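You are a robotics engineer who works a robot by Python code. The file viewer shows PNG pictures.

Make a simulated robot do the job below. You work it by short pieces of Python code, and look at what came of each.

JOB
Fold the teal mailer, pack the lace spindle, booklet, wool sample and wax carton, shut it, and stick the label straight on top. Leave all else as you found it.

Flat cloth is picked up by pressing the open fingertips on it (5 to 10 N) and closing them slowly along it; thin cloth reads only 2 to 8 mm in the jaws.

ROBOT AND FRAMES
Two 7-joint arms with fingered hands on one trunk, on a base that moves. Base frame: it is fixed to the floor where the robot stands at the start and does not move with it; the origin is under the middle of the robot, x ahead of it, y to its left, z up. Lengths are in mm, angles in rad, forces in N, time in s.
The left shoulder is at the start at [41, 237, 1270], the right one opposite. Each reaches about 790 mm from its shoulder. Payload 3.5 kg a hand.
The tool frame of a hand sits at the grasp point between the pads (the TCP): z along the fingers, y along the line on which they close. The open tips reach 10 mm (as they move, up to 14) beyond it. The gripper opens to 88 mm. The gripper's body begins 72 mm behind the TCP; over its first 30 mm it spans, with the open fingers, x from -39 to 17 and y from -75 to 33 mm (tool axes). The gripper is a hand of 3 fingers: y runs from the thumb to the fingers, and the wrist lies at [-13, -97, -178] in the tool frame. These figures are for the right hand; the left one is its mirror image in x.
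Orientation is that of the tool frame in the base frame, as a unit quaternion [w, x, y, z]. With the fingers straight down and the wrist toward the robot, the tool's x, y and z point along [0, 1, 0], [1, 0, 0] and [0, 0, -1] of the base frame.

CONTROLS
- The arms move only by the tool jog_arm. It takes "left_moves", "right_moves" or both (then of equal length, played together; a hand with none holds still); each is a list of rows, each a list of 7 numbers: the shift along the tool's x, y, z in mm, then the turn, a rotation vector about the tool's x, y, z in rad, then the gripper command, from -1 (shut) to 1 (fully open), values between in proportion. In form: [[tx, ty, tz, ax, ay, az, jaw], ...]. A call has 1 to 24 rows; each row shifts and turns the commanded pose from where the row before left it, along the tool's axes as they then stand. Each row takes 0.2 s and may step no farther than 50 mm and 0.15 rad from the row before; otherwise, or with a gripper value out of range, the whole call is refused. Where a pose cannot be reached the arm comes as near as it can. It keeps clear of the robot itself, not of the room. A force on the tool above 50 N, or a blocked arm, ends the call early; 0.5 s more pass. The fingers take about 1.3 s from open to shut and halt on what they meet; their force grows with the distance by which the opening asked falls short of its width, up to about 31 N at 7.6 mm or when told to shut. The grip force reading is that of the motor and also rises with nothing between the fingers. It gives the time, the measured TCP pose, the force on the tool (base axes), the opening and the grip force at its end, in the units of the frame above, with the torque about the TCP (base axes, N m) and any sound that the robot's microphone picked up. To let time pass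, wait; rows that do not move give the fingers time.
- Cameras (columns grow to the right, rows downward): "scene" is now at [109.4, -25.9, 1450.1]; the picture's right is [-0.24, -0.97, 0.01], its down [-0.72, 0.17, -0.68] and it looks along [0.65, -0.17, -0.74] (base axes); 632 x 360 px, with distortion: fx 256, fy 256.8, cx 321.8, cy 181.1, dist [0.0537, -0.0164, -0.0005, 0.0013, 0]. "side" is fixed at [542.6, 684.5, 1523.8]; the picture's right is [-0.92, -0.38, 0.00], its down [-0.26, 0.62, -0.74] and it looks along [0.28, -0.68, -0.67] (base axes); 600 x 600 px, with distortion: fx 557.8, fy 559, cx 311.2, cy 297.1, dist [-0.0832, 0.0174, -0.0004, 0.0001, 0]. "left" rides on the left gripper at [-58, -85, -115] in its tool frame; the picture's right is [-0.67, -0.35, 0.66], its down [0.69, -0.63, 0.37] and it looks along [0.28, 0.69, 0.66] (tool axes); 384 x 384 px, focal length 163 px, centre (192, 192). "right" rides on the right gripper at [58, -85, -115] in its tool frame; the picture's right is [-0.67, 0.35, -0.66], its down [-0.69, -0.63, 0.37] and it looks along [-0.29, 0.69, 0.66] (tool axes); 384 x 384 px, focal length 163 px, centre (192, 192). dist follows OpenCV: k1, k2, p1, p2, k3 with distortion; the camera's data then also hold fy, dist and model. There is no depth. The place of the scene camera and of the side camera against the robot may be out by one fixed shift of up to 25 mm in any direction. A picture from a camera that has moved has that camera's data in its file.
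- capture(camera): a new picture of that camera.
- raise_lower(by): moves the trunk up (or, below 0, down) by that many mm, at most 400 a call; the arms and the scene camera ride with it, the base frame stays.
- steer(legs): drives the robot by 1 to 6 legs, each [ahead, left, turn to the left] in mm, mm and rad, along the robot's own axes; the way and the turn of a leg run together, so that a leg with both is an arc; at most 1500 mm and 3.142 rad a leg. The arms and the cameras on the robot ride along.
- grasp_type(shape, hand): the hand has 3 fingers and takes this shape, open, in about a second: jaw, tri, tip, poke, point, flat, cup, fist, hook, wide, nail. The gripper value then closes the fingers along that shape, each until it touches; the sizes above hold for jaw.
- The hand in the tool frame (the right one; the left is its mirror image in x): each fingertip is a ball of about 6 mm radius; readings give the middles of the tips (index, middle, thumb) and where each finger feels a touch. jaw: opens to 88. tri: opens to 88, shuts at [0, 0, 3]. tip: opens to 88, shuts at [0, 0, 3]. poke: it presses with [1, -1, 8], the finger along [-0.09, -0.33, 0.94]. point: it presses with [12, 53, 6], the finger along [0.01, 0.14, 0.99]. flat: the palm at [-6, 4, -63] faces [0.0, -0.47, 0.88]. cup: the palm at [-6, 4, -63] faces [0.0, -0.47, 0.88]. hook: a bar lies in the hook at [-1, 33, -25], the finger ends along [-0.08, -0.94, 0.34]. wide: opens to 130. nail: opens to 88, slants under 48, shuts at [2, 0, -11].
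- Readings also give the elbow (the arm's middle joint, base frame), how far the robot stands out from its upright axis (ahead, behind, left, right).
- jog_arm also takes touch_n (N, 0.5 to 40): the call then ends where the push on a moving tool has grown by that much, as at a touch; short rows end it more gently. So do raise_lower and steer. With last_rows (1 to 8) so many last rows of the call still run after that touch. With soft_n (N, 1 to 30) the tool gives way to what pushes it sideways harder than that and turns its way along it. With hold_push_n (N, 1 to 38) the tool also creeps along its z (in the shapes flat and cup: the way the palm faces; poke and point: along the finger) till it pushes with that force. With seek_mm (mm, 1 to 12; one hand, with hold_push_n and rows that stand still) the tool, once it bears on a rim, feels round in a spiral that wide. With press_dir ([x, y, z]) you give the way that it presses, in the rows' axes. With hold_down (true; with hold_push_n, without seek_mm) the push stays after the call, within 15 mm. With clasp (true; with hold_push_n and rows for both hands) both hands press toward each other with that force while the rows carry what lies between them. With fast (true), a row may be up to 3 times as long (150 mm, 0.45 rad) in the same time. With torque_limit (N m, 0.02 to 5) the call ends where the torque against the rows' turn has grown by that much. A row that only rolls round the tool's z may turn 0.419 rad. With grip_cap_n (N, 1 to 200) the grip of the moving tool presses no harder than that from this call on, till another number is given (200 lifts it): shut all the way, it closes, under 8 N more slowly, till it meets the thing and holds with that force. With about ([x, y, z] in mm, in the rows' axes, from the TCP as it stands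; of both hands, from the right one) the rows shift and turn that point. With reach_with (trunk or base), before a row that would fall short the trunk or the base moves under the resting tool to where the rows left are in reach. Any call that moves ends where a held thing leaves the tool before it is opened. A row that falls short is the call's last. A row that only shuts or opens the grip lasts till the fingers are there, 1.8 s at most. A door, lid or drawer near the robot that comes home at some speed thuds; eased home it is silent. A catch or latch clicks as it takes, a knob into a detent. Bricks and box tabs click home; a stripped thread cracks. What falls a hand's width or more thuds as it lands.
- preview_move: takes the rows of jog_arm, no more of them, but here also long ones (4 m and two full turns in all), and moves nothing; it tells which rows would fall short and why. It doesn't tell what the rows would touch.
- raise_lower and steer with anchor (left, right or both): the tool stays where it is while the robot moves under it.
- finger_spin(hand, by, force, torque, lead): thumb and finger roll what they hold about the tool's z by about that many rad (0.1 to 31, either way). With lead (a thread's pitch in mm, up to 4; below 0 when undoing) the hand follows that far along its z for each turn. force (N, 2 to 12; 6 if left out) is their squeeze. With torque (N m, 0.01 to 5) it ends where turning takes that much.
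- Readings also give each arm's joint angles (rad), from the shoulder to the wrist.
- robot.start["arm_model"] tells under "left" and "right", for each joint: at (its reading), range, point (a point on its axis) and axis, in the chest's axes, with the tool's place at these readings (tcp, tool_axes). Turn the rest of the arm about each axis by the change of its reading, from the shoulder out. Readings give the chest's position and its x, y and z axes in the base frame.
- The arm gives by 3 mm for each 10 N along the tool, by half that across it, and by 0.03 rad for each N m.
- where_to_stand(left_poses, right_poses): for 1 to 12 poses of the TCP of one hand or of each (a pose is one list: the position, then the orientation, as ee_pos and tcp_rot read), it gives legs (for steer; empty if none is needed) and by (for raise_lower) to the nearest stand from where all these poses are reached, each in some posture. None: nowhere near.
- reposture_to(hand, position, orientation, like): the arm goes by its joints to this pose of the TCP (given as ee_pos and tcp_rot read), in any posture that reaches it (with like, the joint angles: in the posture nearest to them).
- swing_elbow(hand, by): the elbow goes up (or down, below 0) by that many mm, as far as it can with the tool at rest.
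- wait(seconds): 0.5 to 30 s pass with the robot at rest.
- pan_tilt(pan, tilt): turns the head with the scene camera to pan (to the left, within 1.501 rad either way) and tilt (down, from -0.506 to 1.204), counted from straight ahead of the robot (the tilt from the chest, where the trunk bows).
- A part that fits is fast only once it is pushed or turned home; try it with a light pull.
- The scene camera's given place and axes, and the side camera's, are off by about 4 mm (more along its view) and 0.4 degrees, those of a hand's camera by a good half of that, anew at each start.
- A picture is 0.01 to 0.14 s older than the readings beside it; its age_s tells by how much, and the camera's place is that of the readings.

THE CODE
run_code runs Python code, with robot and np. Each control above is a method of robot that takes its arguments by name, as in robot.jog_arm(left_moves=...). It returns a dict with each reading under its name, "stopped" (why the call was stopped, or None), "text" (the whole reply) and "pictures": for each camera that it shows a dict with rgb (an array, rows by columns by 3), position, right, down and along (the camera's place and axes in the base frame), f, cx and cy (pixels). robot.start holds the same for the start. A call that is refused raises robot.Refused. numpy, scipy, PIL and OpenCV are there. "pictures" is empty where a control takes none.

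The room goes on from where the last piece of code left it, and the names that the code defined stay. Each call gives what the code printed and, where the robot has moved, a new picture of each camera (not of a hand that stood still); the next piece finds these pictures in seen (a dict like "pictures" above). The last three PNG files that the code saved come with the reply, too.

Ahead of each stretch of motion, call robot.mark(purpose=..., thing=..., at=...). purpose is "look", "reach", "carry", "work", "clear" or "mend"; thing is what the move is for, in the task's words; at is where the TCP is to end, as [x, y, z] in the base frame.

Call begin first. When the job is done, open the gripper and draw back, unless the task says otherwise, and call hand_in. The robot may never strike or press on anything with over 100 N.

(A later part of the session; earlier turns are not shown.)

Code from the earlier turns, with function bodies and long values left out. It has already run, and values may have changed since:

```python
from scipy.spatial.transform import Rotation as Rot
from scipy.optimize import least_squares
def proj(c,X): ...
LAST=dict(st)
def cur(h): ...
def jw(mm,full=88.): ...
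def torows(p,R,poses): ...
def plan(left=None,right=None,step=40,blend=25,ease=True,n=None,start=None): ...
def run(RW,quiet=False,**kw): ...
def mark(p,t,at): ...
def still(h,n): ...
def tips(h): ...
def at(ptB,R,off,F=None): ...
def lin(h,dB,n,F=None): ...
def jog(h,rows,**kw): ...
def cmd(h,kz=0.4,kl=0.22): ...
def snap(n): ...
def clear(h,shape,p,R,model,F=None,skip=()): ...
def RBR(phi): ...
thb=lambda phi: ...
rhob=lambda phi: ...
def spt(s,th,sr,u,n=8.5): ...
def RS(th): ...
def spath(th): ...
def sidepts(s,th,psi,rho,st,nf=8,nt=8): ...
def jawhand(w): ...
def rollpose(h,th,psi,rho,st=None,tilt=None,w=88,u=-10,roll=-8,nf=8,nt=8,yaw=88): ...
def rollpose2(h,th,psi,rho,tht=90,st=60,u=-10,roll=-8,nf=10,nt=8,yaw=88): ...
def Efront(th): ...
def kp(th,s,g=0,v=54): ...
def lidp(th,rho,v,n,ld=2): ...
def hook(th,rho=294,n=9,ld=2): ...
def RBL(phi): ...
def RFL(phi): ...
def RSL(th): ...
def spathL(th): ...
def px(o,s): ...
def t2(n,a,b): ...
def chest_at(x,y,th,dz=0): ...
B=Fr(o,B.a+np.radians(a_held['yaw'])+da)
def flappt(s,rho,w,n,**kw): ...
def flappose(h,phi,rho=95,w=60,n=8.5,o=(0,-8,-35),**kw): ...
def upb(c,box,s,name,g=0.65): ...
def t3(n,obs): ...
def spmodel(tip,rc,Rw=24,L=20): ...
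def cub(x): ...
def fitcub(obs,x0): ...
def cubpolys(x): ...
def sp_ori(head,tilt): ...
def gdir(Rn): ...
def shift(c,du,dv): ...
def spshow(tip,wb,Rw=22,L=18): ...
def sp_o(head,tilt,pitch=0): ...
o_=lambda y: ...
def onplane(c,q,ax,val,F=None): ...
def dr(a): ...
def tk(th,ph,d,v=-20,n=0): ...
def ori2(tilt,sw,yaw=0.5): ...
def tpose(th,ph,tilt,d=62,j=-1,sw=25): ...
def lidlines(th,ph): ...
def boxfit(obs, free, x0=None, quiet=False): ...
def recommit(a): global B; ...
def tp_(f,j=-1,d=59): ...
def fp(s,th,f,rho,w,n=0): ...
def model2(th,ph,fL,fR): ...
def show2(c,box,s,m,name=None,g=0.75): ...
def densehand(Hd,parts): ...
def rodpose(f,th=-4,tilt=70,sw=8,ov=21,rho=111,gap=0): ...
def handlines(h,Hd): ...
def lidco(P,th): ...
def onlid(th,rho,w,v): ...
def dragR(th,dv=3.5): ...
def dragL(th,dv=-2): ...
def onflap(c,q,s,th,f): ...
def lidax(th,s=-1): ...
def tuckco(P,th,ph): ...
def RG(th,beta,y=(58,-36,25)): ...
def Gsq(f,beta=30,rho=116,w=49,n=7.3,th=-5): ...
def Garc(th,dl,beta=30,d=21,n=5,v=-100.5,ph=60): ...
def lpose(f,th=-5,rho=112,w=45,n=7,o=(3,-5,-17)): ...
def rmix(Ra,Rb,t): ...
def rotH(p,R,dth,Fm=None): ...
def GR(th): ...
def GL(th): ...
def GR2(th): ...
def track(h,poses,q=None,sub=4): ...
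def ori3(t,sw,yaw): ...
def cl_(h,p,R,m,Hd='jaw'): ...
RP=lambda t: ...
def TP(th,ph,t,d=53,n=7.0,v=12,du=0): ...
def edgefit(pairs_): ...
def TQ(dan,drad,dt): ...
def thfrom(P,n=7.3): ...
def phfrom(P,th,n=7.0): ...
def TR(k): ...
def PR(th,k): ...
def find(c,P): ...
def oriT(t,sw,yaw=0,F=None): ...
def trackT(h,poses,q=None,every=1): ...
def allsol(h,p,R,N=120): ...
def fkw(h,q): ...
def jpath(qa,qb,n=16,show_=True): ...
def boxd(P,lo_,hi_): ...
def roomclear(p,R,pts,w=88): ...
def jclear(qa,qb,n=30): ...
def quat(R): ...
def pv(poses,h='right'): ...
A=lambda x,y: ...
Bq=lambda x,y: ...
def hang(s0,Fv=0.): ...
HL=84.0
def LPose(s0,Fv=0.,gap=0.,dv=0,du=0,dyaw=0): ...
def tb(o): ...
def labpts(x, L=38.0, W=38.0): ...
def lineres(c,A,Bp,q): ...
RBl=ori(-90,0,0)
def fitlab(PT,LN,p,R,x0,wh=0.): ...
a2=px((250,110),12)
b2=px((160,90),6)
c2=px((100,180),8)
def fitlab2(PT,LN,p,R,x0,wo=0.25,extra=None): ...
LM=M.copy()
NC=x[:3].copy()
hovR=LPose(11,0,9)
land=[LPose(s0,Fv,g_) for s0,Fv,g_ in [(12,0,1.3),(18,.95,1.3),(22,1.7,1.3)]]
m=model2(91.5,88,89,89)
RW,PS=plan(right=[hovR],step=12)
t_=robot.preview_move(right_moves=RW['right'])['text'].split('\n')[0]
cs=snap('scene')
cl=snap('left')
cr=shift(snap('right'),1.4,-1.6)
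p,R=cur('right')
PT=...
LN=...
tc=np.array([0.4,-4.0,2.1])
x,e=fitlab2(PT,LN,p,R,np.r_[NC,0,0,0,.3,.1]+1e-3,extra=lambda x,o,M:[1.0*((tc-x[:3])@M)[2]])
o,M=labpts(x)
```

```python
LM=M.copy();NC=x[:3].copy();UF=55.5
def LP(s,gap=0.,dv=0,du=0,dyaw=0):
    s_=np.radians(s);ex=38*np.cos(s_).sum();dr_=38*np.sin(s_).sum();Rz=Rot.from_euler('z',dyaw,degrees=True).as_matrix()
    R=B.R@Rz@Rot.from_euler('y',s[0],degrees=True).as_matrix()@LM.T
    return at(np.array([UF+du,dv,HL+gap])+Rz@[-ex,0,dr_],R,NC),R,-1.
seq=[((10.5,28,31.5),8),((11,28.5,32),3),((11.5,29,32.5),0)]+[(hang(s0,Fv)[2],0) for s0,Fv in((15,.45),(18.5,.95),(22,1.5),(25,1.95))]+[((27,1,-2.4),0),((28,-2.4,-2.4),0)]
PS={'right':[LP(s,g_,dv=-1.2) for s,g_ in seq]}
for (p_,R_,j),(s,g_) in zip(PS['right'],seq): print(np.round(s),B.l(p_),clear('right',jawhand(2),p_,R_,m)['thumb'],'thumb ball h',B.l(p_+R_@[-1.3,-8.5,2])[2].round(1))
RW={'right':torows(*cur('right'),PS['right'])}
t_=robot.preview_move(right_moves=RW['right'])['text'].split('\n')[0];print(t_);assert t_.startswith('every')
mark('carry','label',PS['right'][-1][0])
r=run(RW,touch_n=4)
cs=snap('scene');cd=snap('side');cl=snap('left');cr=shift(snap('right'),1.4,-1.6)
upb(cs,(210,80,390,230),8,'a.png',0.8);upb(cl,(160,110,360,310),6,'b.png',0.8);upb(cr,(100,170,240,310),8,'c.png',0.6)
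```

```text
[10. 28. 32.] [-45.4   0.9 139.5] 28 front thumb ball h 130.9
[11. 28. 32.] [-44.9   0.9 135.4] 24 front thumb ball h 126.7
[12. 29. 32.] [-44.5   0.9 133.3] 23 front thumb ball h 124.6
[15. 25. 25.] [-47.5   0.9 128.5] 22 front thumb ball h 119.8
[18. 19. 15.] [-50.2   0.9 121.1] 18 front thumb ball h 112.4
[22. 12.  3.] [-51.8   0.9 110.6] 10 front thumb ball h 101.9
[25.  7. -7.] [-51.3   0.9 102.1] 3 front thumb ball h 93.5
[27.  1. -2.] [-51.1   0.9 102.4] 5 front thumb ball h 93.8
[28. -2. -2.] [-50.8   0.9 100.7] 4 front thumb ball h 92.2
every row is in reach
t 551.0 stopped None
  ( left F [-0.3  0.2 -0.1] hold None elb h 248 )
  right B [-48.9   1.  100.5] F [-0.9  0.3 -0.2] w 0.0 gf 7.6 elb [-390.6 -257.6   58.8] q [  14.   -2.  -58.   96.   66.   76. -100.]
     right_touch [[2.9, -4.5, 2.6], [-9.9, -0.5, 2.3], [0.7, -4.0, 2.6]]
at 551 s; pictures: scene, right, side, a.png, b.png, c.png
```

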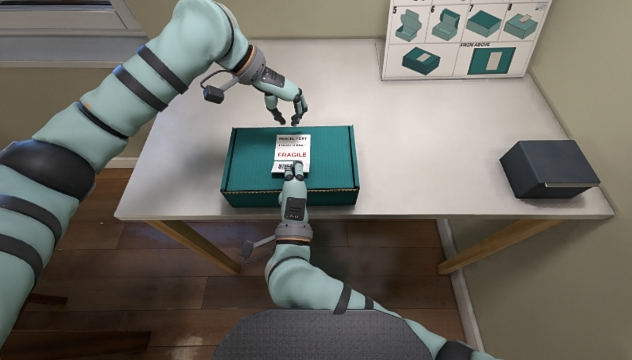

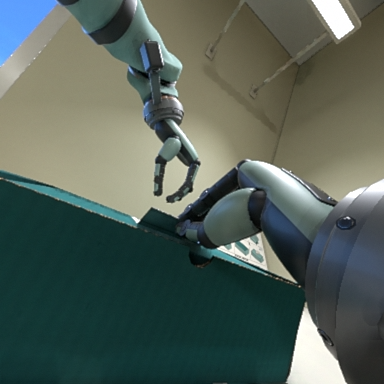

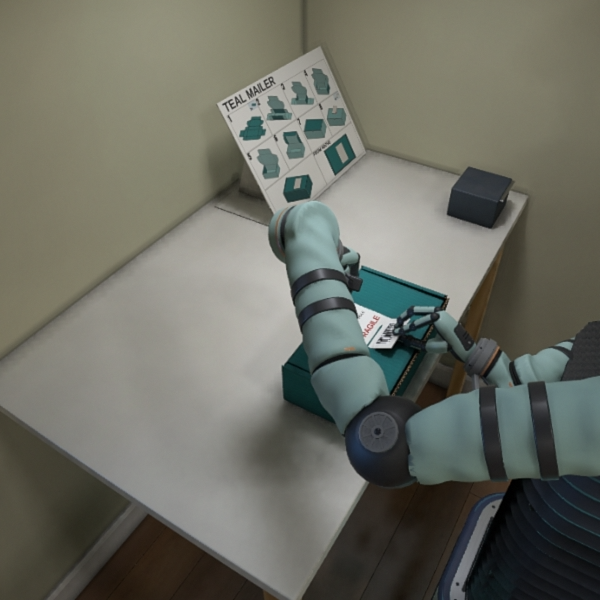

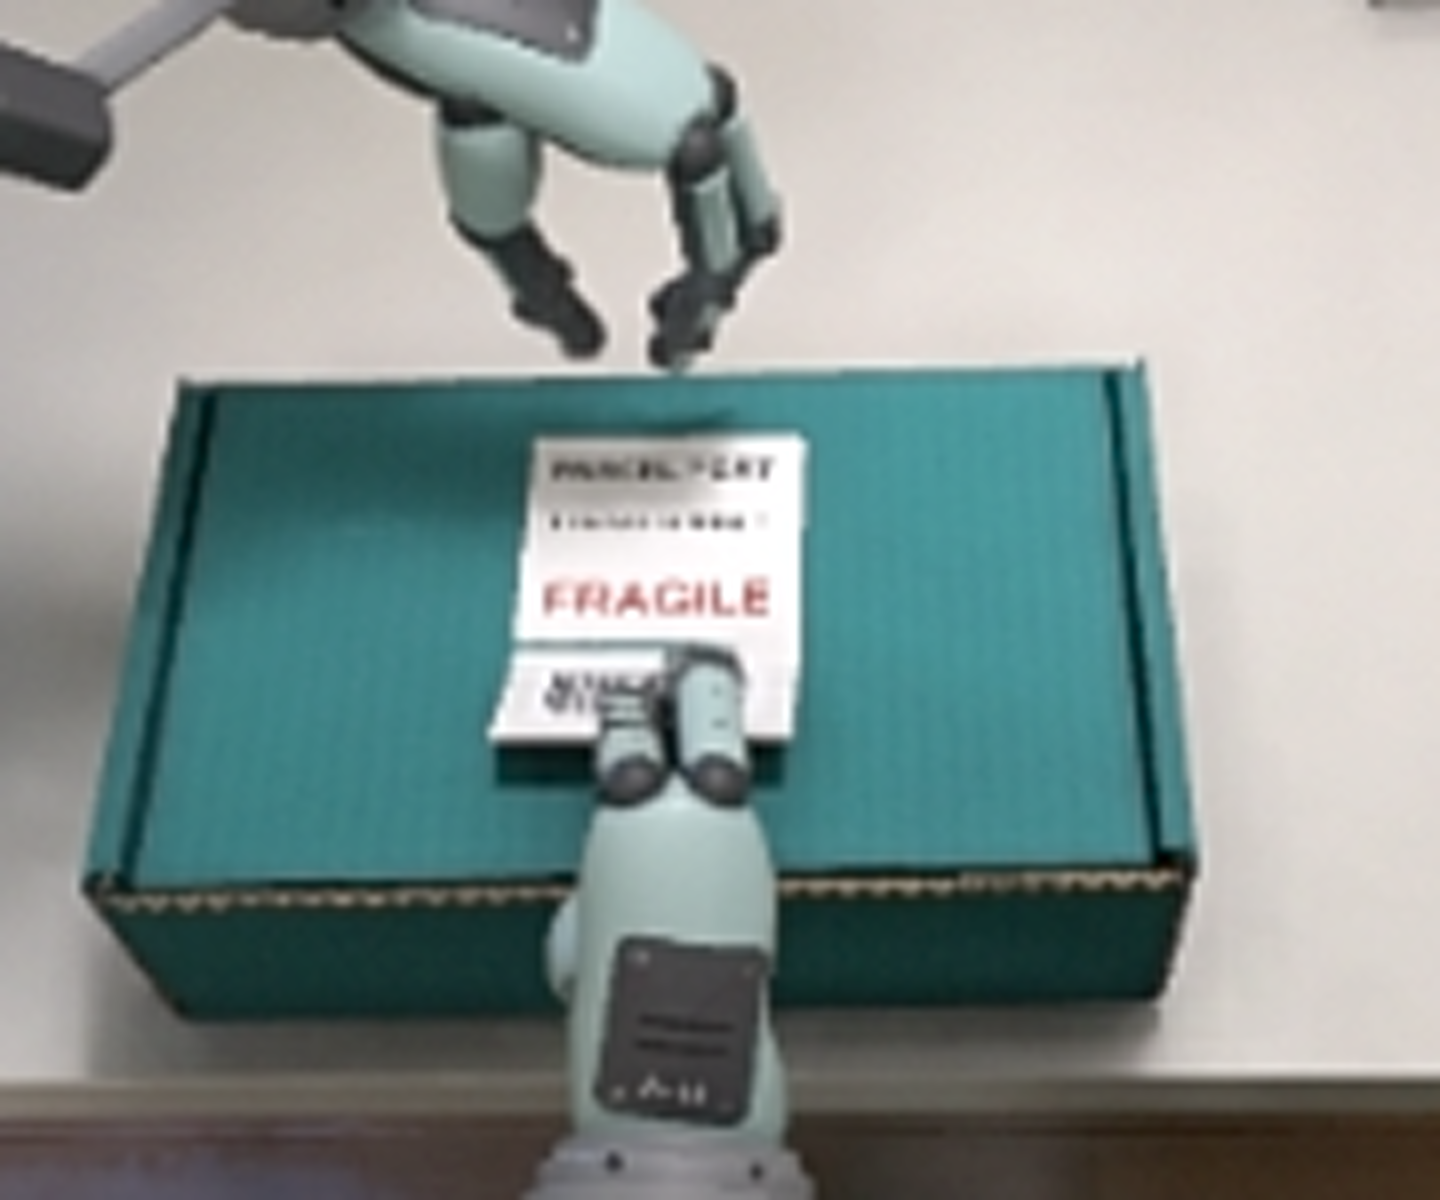

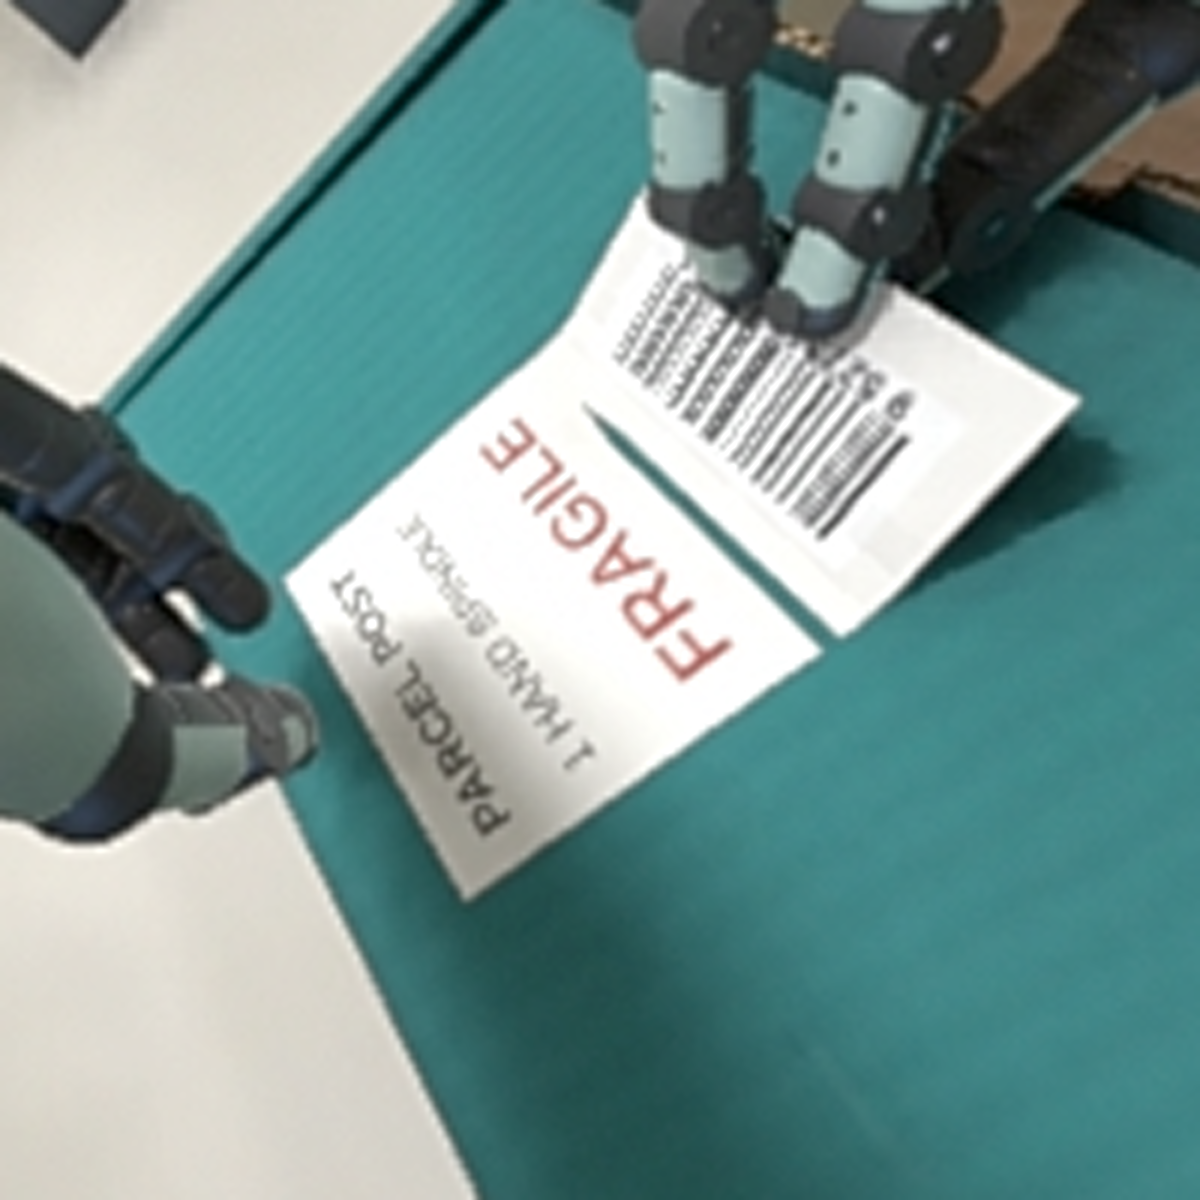

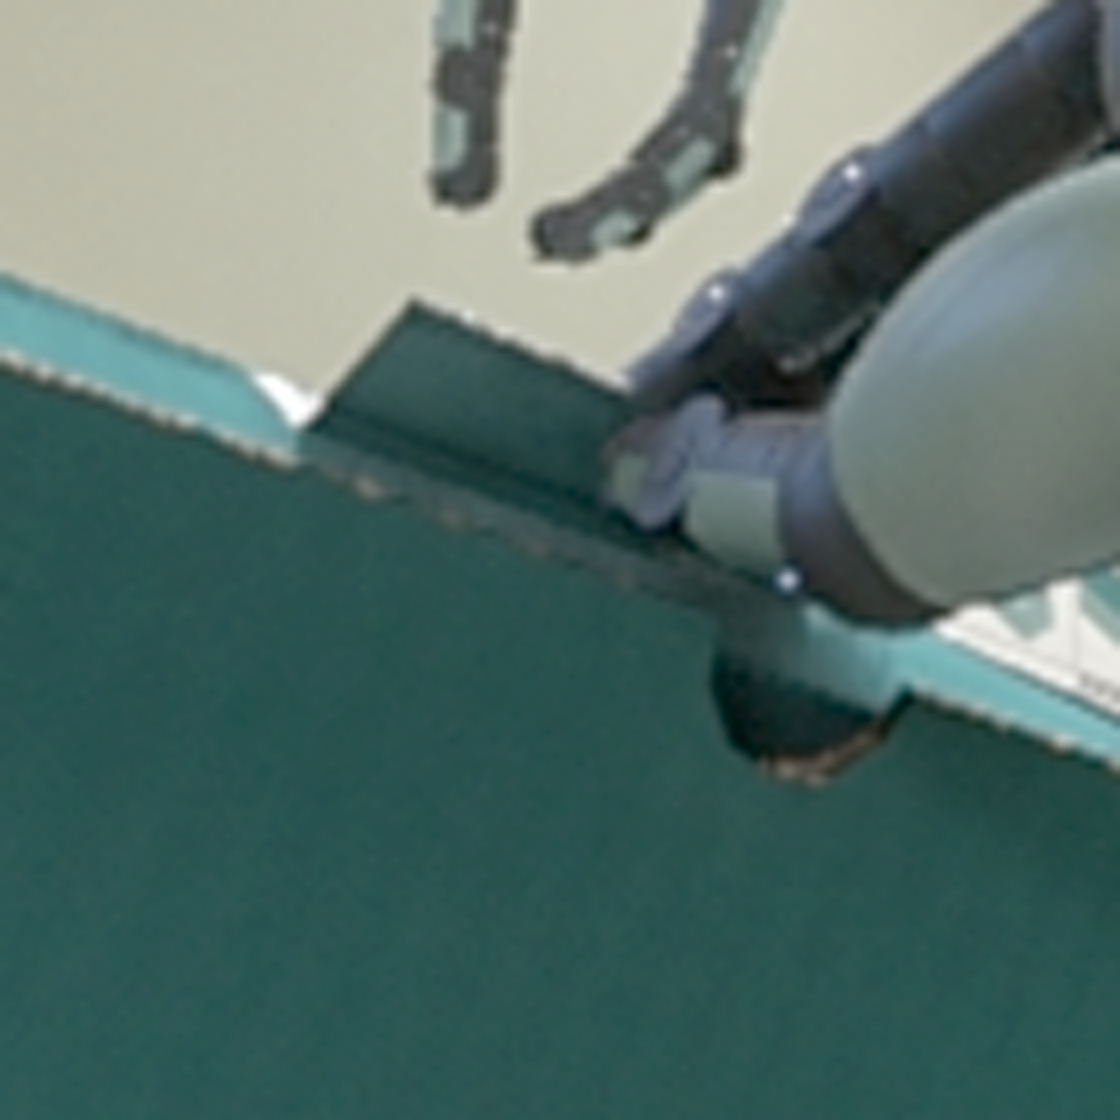

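```python
a_=px((210,80),8);b3=px((160,110),6)
def seg(nm,c,q1,q2,h1,h2,side=False):
    P1=onplane(c,q1,2,h1,F=B);P2=onplane(c,q2,2,h2,F=B);d=P1-P2
    print(nm,P1,P2,'len %.1f'%np.linalg.norm(d),'yaw %.1f'%(np.degrees(np.arctan2(d[1],d[0])) if side else np.degrees(np.arctan2(-d[0],d[1]))))
seg('far edge scene',cs,a_(535,438),a_(806,435),84,84)
seg('box back scene',cs,a_(215,387),a_(1105,368),84.5,84.5)
seg('left edge scene',cs,a_(535,438),a_(515,640),84,81,True)
seg('right edge scene',cs,a_(806,435),a_(801,660),84,81,True)
seg('lid left scene',cs,a_(215,390),a_(133,880),84.5,79,True);seg('lid right scene',cs,a_(1103,372),a_(1150,860),84.5,79,True)
seg('far edge L',cl,b3(468,903),b3(283,577),84,84)
seg('box back L',cl,b3(478,1198),b3(275,785),84.5,84.5)
seg('left edge L',cl,b3(468,903),b3(822,652),84,81,True)
seg('right edge L',cl,b3(283,577),b3(560,330),84,81,True)
seg('lid right L',cl,b3(115,412),b3(520,0),84.5,79.5,True)
print(LAST['text'])
```

```text
far edge scene [59.2 35.9 84. ] [ 58.4 -40.9  84. ] len 76.8 yaw -0.6
box back scene [ 79.5 128.1  84.5] [  80.3 -127.7   84.5] len 255.8 yaw 0.2
left edge scene [59.2 35.9 84. ] [-7.8 37.9 81. ] len 67.1 yaw -1.7
right edge scene [ 58.4 -40.9  84. ] [-16.3 -38.9  81. ] len 74.8 yaw -1.5
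lid left scene [ 78.4 127.9  84.5] [-76.9 129.2  79. ] len 155.4 yaw -0.5
lid right scene [  78.8 -127.    84.5] [ -78.5 -127.2   79. ] len 157.4 yaw 0.1
far edge L [57.  33.2 84. ] [ 55.5 -45.3  84. ] len 78.5 yaw -1.1
box back L [79.6 67.6 84.5] [80.  -7.1 84.5] len 74.7 yaw 0.3
left edge L [57.  33.2 84. ] [-11.4  34.1  81. ] len 68.4 yaw -0.8
right edge L [ 55.5 -45.3  84. ] [-22.3 -44.4  81. ] len 77.9 yaw -0.7
lid right L [  73.9 -132.7   84.5] [ -75.5 -129.5   79.5] len 149.5 yaw -1.2
t: 551.0
left_ee_pos: [755.7, 52.2, 935.5]
left_tcp_rot: [0.0, 0.998, -0.062, 0.002]
left_contact_force: [-0.3, 0.2, -0.1]
left_torque: [0.02, -0.03, 0.0]
left_grip_width: 10.2
left_finger_force: 0.0
left_shape: jaw
left_fingertips: [[-5.9, 10.7, 2.5], [10.0, 11.2, 2.8], [0.4, -12.1, 2.3]]
left_joint angles: [1.114, 0.649, -0.698, 1.443, 2.011, -1.611, -0.26]
left_elbow: [591.3, 358.2, 1050.5]
right_ee_pos: [655.8, 62.1, 903.0]
right_tcp_rot: [0.312, 0.681, 0.487, 0.448]
right_contact_force: [-0.9, 0.4, -0.2]
right_torque: [-0.01, 0.01, -0.01]
right_grip_width: 0.0
right_finger_force: 7.6
right_shape: jaw
right_fingertips: [[3.9, -0.3, 3.3], [-8.7, 3.7, 3.4], [0.7, -7.9, 2.7]]
right_touch: [[2.9, -4.5, 2.6], [-9.9, -0.5, 2.3], [0.7, -4.0, 2.6]]
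right_joint angles: [0.248, -0.035, -1.018, 1.684, 1.148, 1.321, -1.751]
right_elbow: [284.6, -151.9, 861.3]
right joints allow a turn about the tool's z of: [0.175, -2.443]
trunk travel left (down, up): [-237.0, 218.0]
robot x, y, heading: [216.0, 64.8, -0.158]
stands out: [594.0, 246.0, 429.0, 300.0]
chest position: [230.0, 62.8, 1159.9]
chest axes: [[0.9796, -0.1543, -0.1288], [0.1555, 0.9878, -0.0007], [0.1273, -0.0193, 0.9917]]
head pan, tilt: [-0.002, 0.922]
stops so far: 1
at 551 s; pictures: none, as the robot has not moved
```

```python
p,R=cur('right')
Rz=B.R@Rot.from_euler('z',1.0,degrees=True).as_matrix()@B.R.T
tg=(p+B.d([-0.3,0.8,0.8]),Rz@R,-1.)
wl=[(B.w([38,-1,101]),RBl,jw(8))]
RW,PS=plan(left=wl,right=[tg],step=14);print(len(RW['left']))
t_=robot.preview_move(left_moves=RW['left'],right_moves=RW['right'])['text'].split('\n')[0];print(t_);assert t_.startswith('every')
mark('reach','label',wl[0][0])
r=run(RW)
print(tips('left'),np.degrees(Rot.from_matrix(cur('right')[1]@R.T).as_rotvec()@B.R))
cs=snap('scene');cl=snap('left')
upb(cs,(210,80,390,230),8,'a.png',0.8);upb(cl,(160,90,384,314),5,'b.png',0.8)
```

```text
3
every row is in reach
t 552.0 stopped None
  left B [38.6 -2.3 99.9] F [0.8 0.4 0.6] w 8.2 gf 0.0 elb [-159.5  288.5  233.2] q [ 60.  36. -41.  85. 111. -89. -17.]
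  right B [-49.1   0.8 101.6] F [-0.8  0.6 -1.1] w 0.0 gf 7.6 elb [-388.7 -263.    56.2] q [  15.   -1.  -59.   97.   67.   76. -100.]
     right_touch [[3.5, -4.2, 1.7], [-9.7, -0.9, 2.1], [1.1, -4.9, 1.2]]
[[ 33.8 -12.   96.8]
 [ 47.7 -12.2  96.9]
 [ 38.8   8.7  97.2]] [0.4 0.  0.7]
at 552 s; pictures: scene, left, side, a.png, b.png
```

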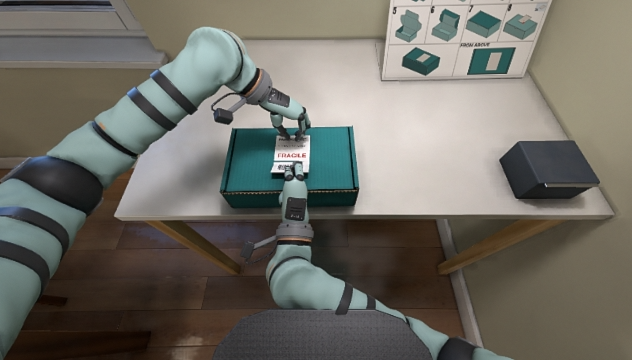

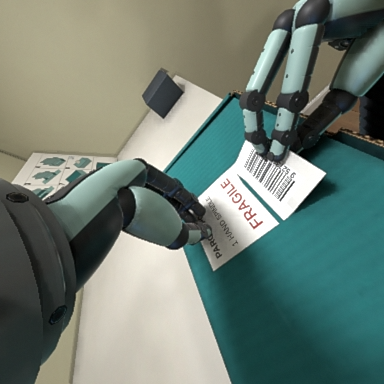

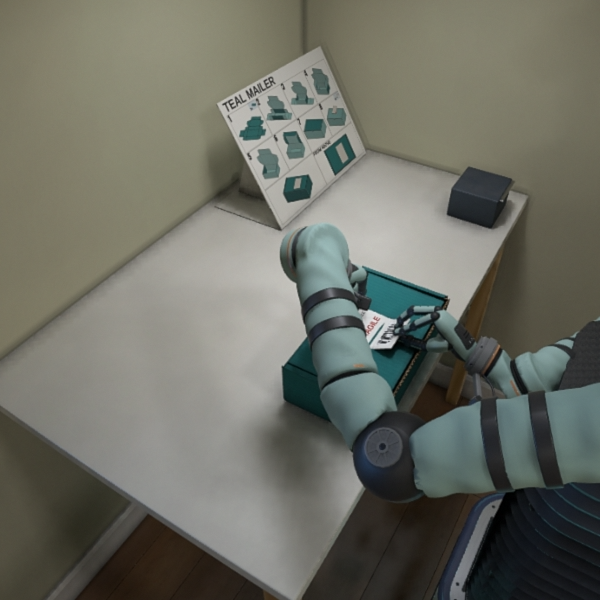

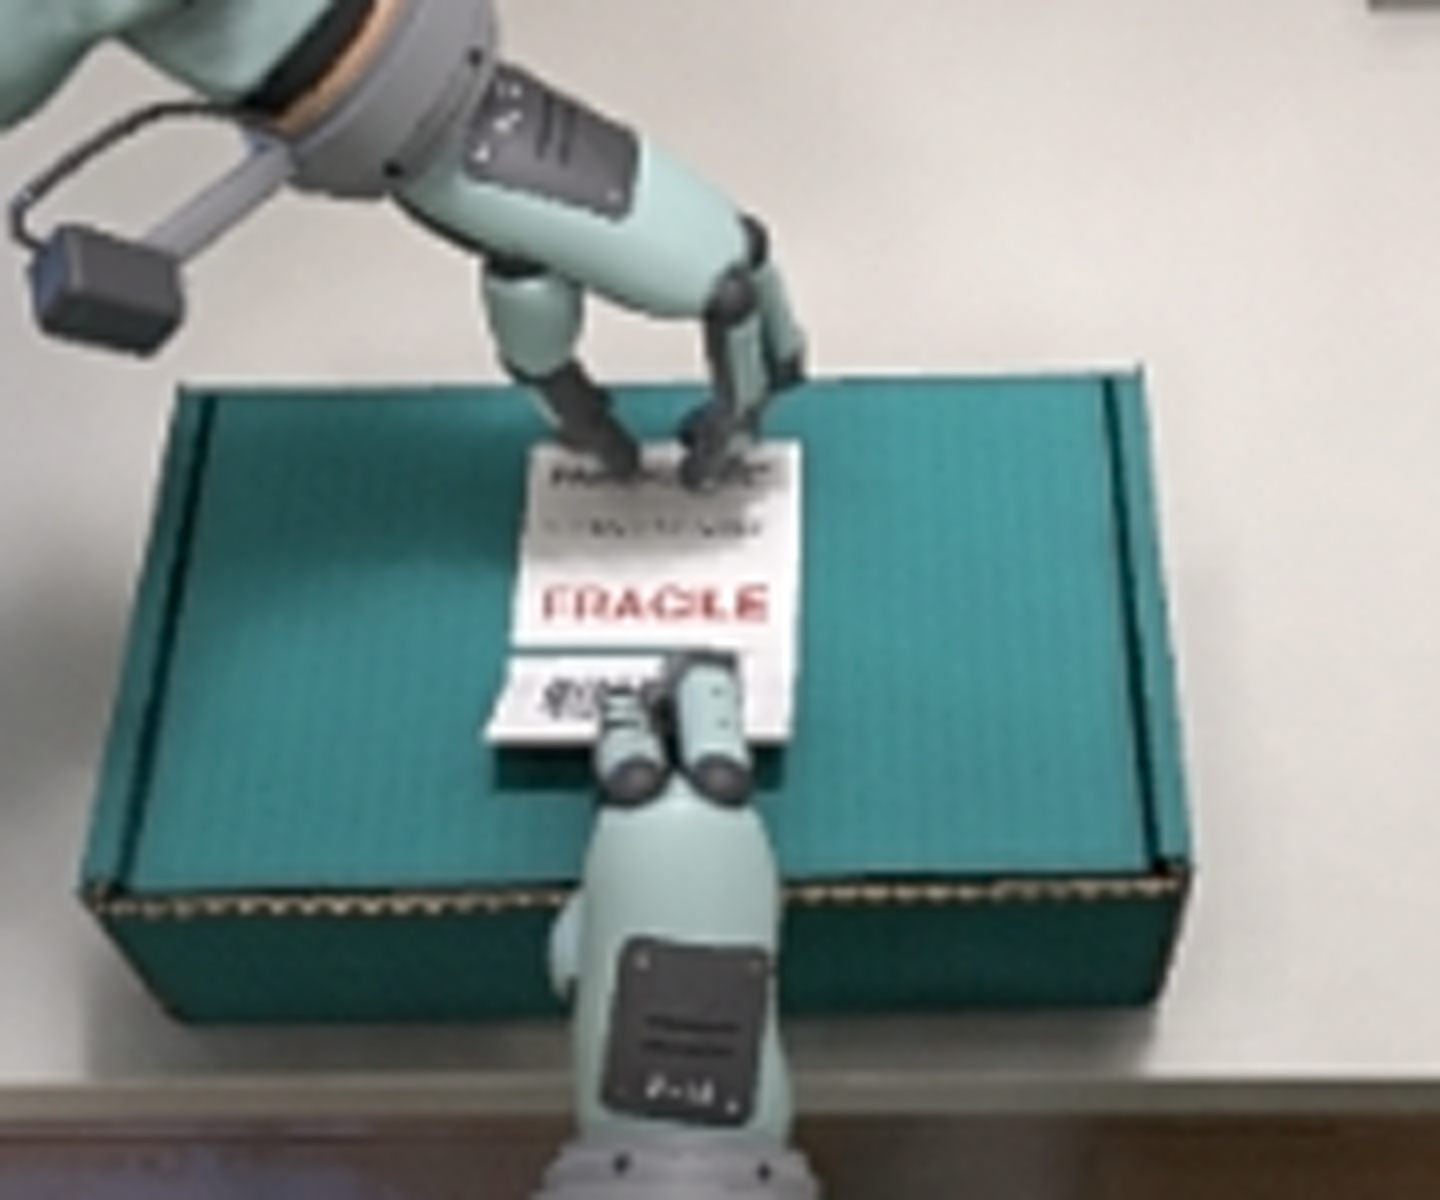

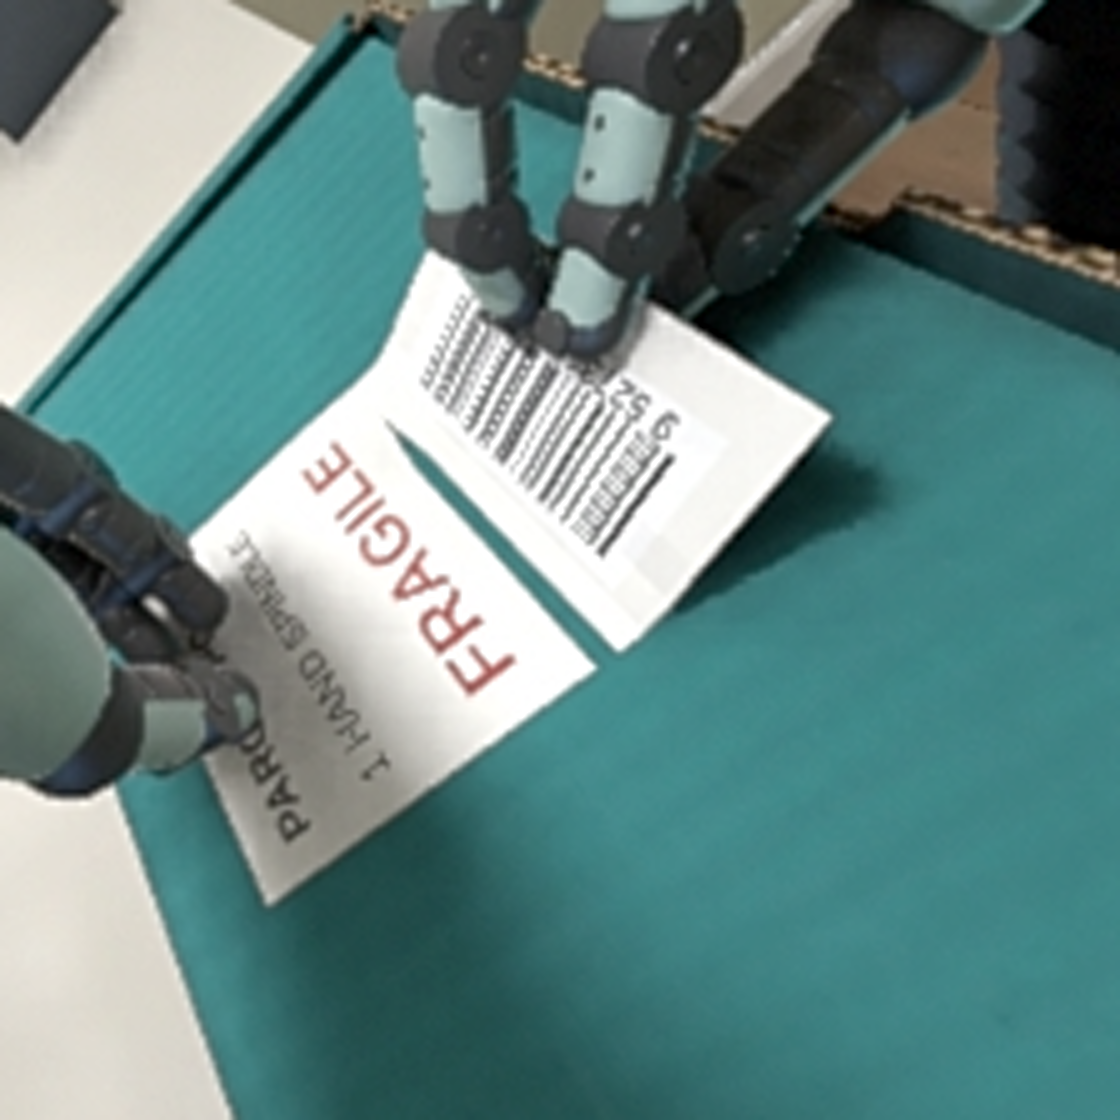

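```python
mark('work','label',B.w([38,-2,91]))
r=jog('left',lin('left',[0,0,-15],6),touch_n=10)
print(tips('left'))
cs=snap('scene');cl=snap('left')
upb(cl,(160,90,384,314),5,'b.png',0.8)
```

```text
t 553.8 stopped stopped in row 6 (left hand): the force on the tool changed by as much as was asked; the commanded pose now lies on the row's line, as far along as the tool got
  left B [37.5 -2.6 93.4] F [-0.1 -0.1  2.1] w 8.2 gf 0.1 elb [-162.7  283.9  228.7] q [ 59.  36. -41.  84. 111. -89. -17.]
     left_touch [None, None, [-1.5, -13.8, 10.5]]
  ( right F [ 0.4  0.1 -0.1] hold None elb h 56 )
[[ 32.7 -12.4  90.2]
 [ 46.6 -12.5  90.4]
 [ 37.    8.3  91. ]]
at 554 s; pictures: scene, left, side, b.png
```

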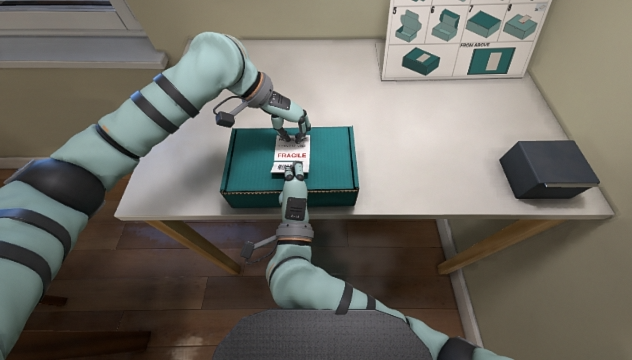

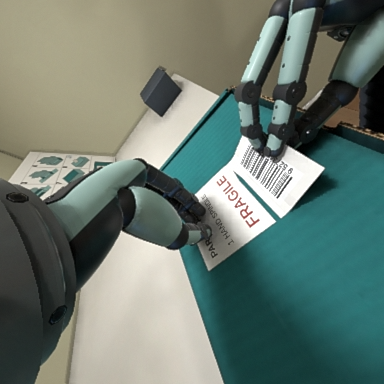

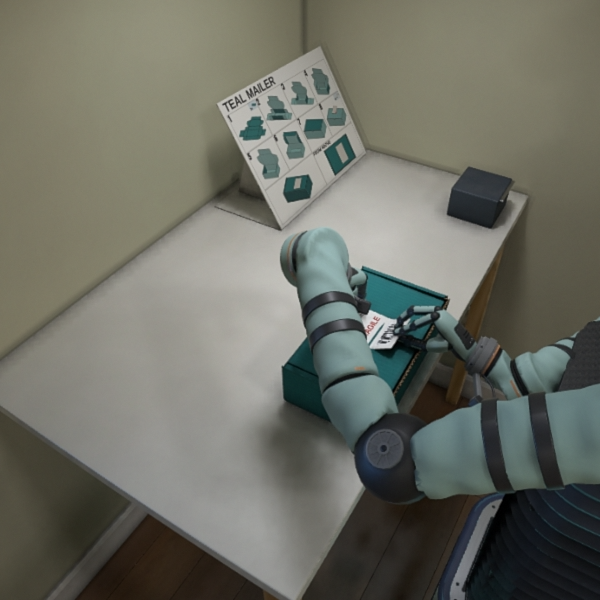

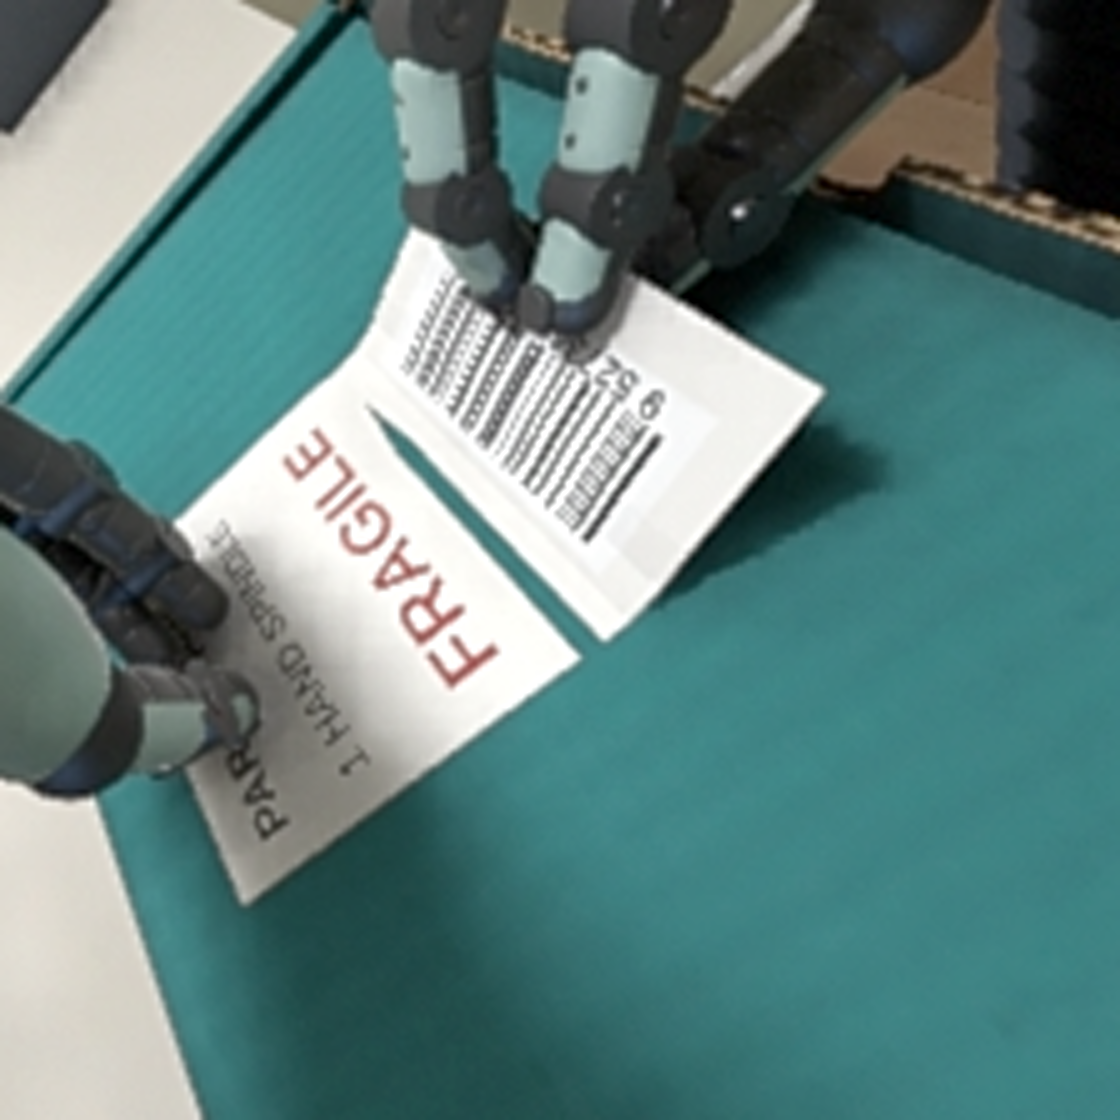

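```python
mark('work','label',B.w([37.5,-2.6,91]))
r=jog('left',still('left',5),hold_push_n=14)
print(tips('left'))
pc,Rc=cmd('left')
wl=[(B.w([37,-2.5,99]),RBl,jw(8)),(B.w([20,-2.5,102]),RBl,jw(8)),(B.w([4,-2.5,98]),RBl,jw(8)),(B.w([3,-2.5,94]),RBl,jw(8))]
RW,PS=plan(left=wl,step=14,blend=5);print([B.l(q[0]) for q in PS['left']])
t_=robot.preview_move(left_moves=RW['left'])['text'].split('\n')[0];print(t_);assert t_.startswith('every')
mark('work','label',B.w([3,-2.5,90]))
r=run(RW)
cs=snap('scene');cl=snap('left')
upb(cs,(210,80,390,230),8,'a.png',0.8);upb(cl,(160,90,384,314),5,'b.png',0.8)
```

```text
t 555.2 stopped None
  left B [37.7 -2.4 93.5] F [ 0.6  1.4 14.1] w 6.3 gf 0.0 elb [-159.9  286.8  227.4] q [ 59.  35. -41.  84. 110. -89. -18.]
     left_mean force [0.6, 1.08, 12.39]
     left_touch [None, [10.9, 8.2, 9.3], [-3.2, -13.2, 9.7]]
  ( right F [ 0.1  0.4 -1.7] hold None elb h 56 )
[[ 32.9 -12.2  90.3]
 [ 46.8 -12.3  90.5]
 [ 37.6   7.7  90.9]]
[array([ 30.6,  -2.5, 100.1]), array([ 18.7,  -2.5, 101.4]), array([ 7.2, -2.5, 98.6]), array([ 3. , -2.5, 94. ])]
every row is in reach
t 556.5 stopped None
  left B [ 3.6 -2.6 91.5] F [ 2. -0. 10.] w 6.7 gf 0.0 elb [-170.   304.2  217.4] q [ 56.  39. -42.  94. 108. -87. -12.]
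     left_touch [None, [8.5, 8.6, 9.6], [-0.6, -14.0, 9.4]]
  ( right F [ 0.7  0.6 -0.5] hold None elb h 59 )
at 556 s; pictures: scene, left, side, a.png, b.png
```

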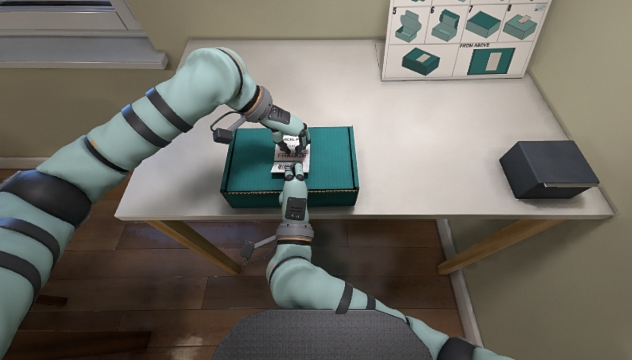

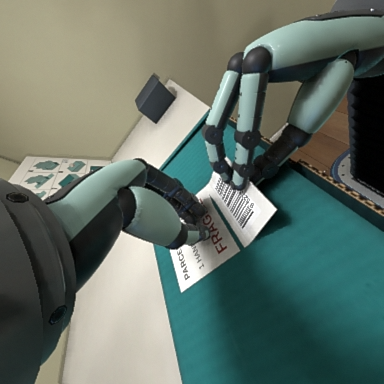

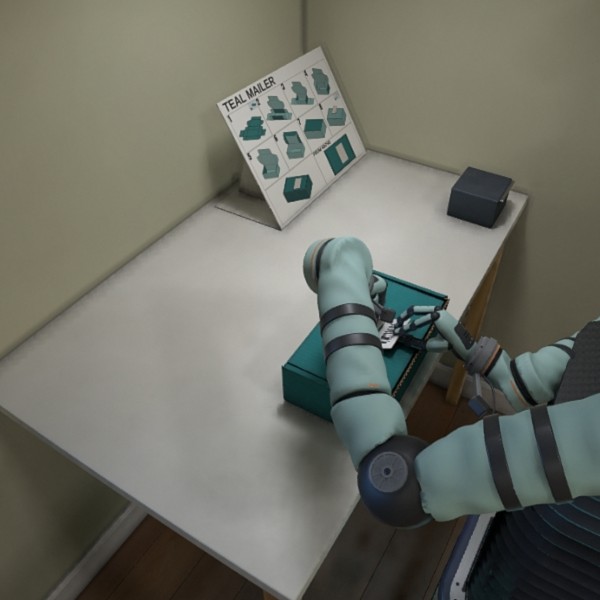

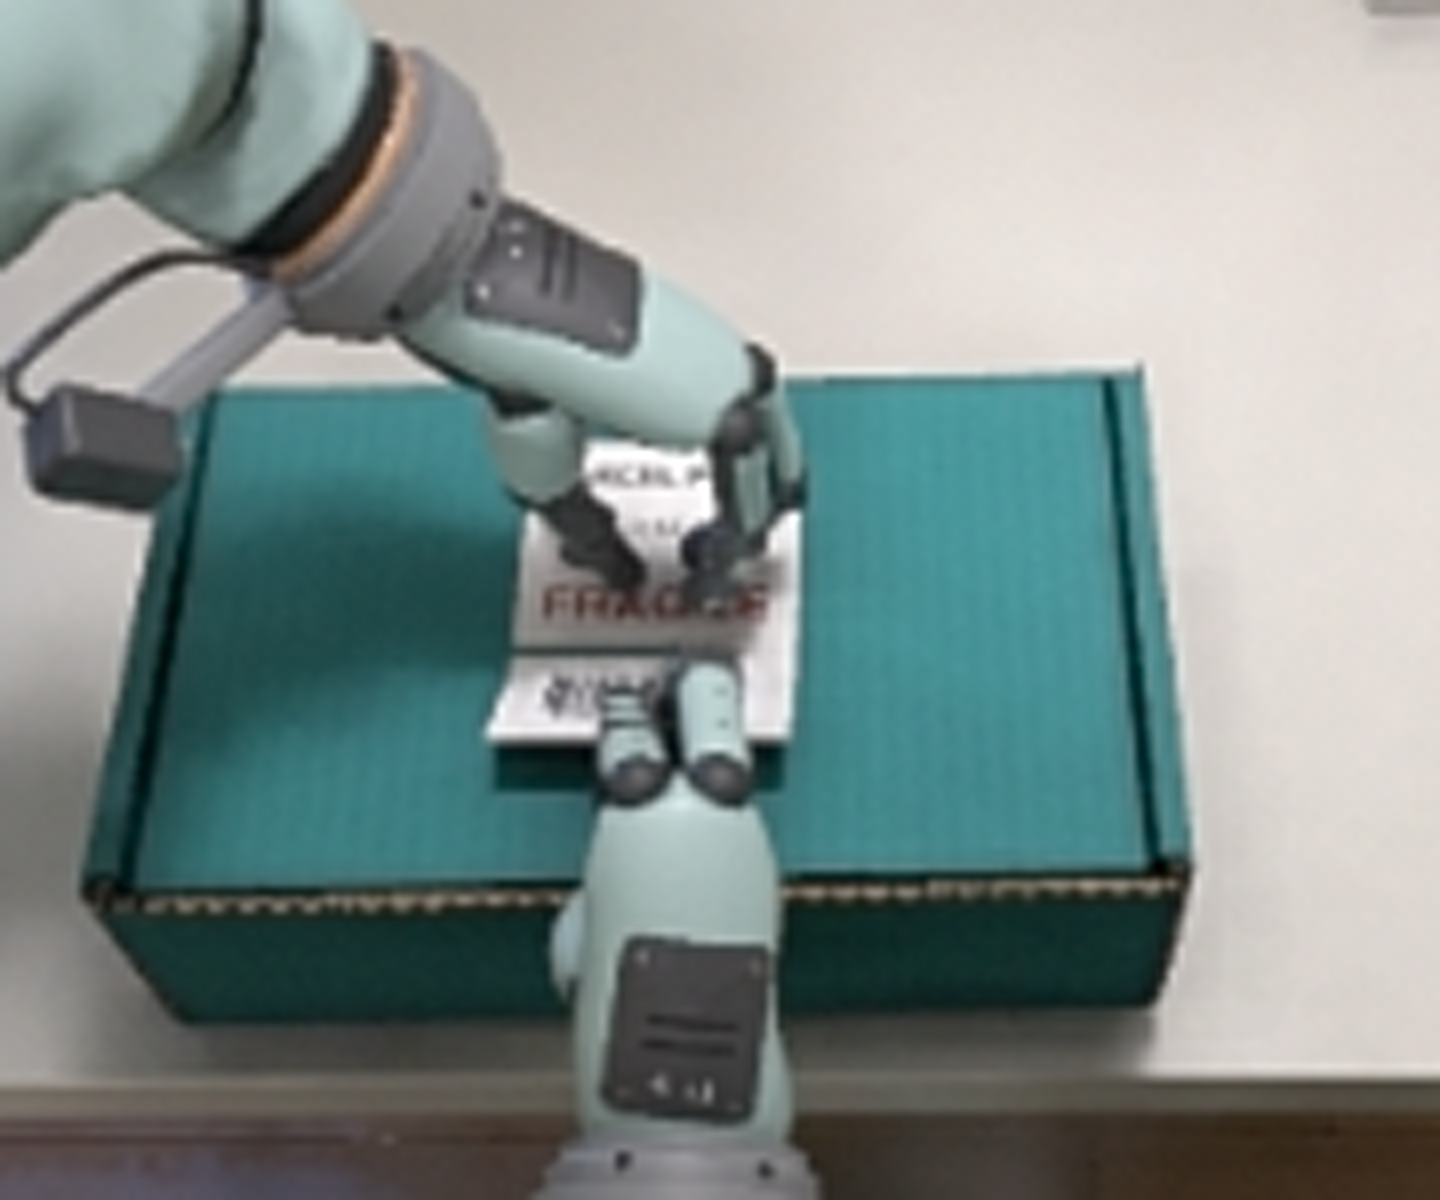

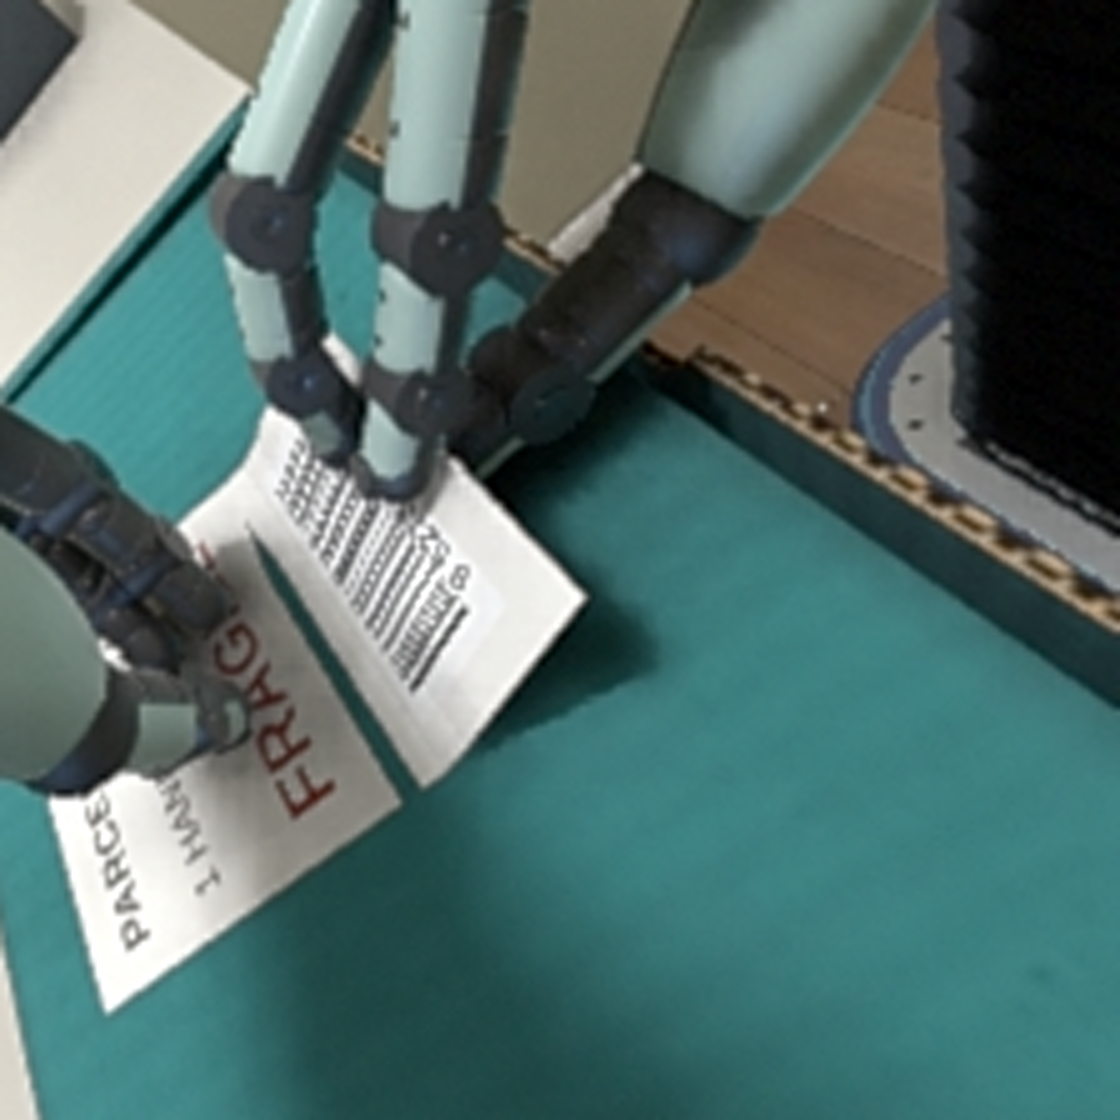

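```python
mark('work','label',B.w([3.6,-2.6,91]))
r=jog('left',still('left',3),hold_push_n=15,hold_down=True)
p,R=cur('right')
mark('clear','label',p+R@[0,7,0]+B.d([-14,0,1]))
r=jog('right',[[0,2.,0,0,0,0,jw(8)],[0,2.5,0,0,0,0,jw(14)],[0,2.5,0,0,0,0,jw(20)]]+[[0,0,0,0,0,0,jw(20)]]*2)
print(tips('right'),LAST['right_fingertips'])
cl=snap('left');cr=shift(snap('right'),1.4,-1.6)
upb(cl,(160,90,384,314),5,'b.png',0.8);upb(cr,(100,170,240,310),8,'c.png',0.6)
```

```text
t 557.4 stopped None
  left B [ 3.8 -3.  91. ] F [ 3.9 -0.2 14.8] w 9.1 gf 0.0 elb [-170.   304.2  217.4] q [ 56.  38. -42.  94. 108. -87. -12.]
     left_mean force [3.69, 1.51, 13.58]
     left_touch [[-5.8, 10.1, 10.5], [9.8, 8.5, 8.7], [-2.1, -13.2, 10.1]]
  ( right F [ 0.5  0.6 -0.4] hold None elb h 59 )
t 558.9 stopped None
  ( left F [-1.1  5.9 14.4] hold 15 elb h 219 )
  right B [-46.   -0.3 107.8] F [ 0.6 -2.5  0.7] w 25.2 gf 0.1 elb [-383.4 -262.7   60.3] q [  15.   -1.  -58.   98.   68.   75. -101.]
     right_mean force [0.55, -1.52, -0.01]
     right_touch [None, None, [-3.4, -23.9, 1.1]]
[[-36.5   0.4 121.6]
 [-37.7 -12.7 116.9]
 [-54.5   4.6  85.6]] [[4.9, 15.8, 3.2], [-9.0, 14.9, 2.2], [-2.2, -24.0, 1.9]]
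at 559 s; pictures: scene, right, side, b.png, c.png
```

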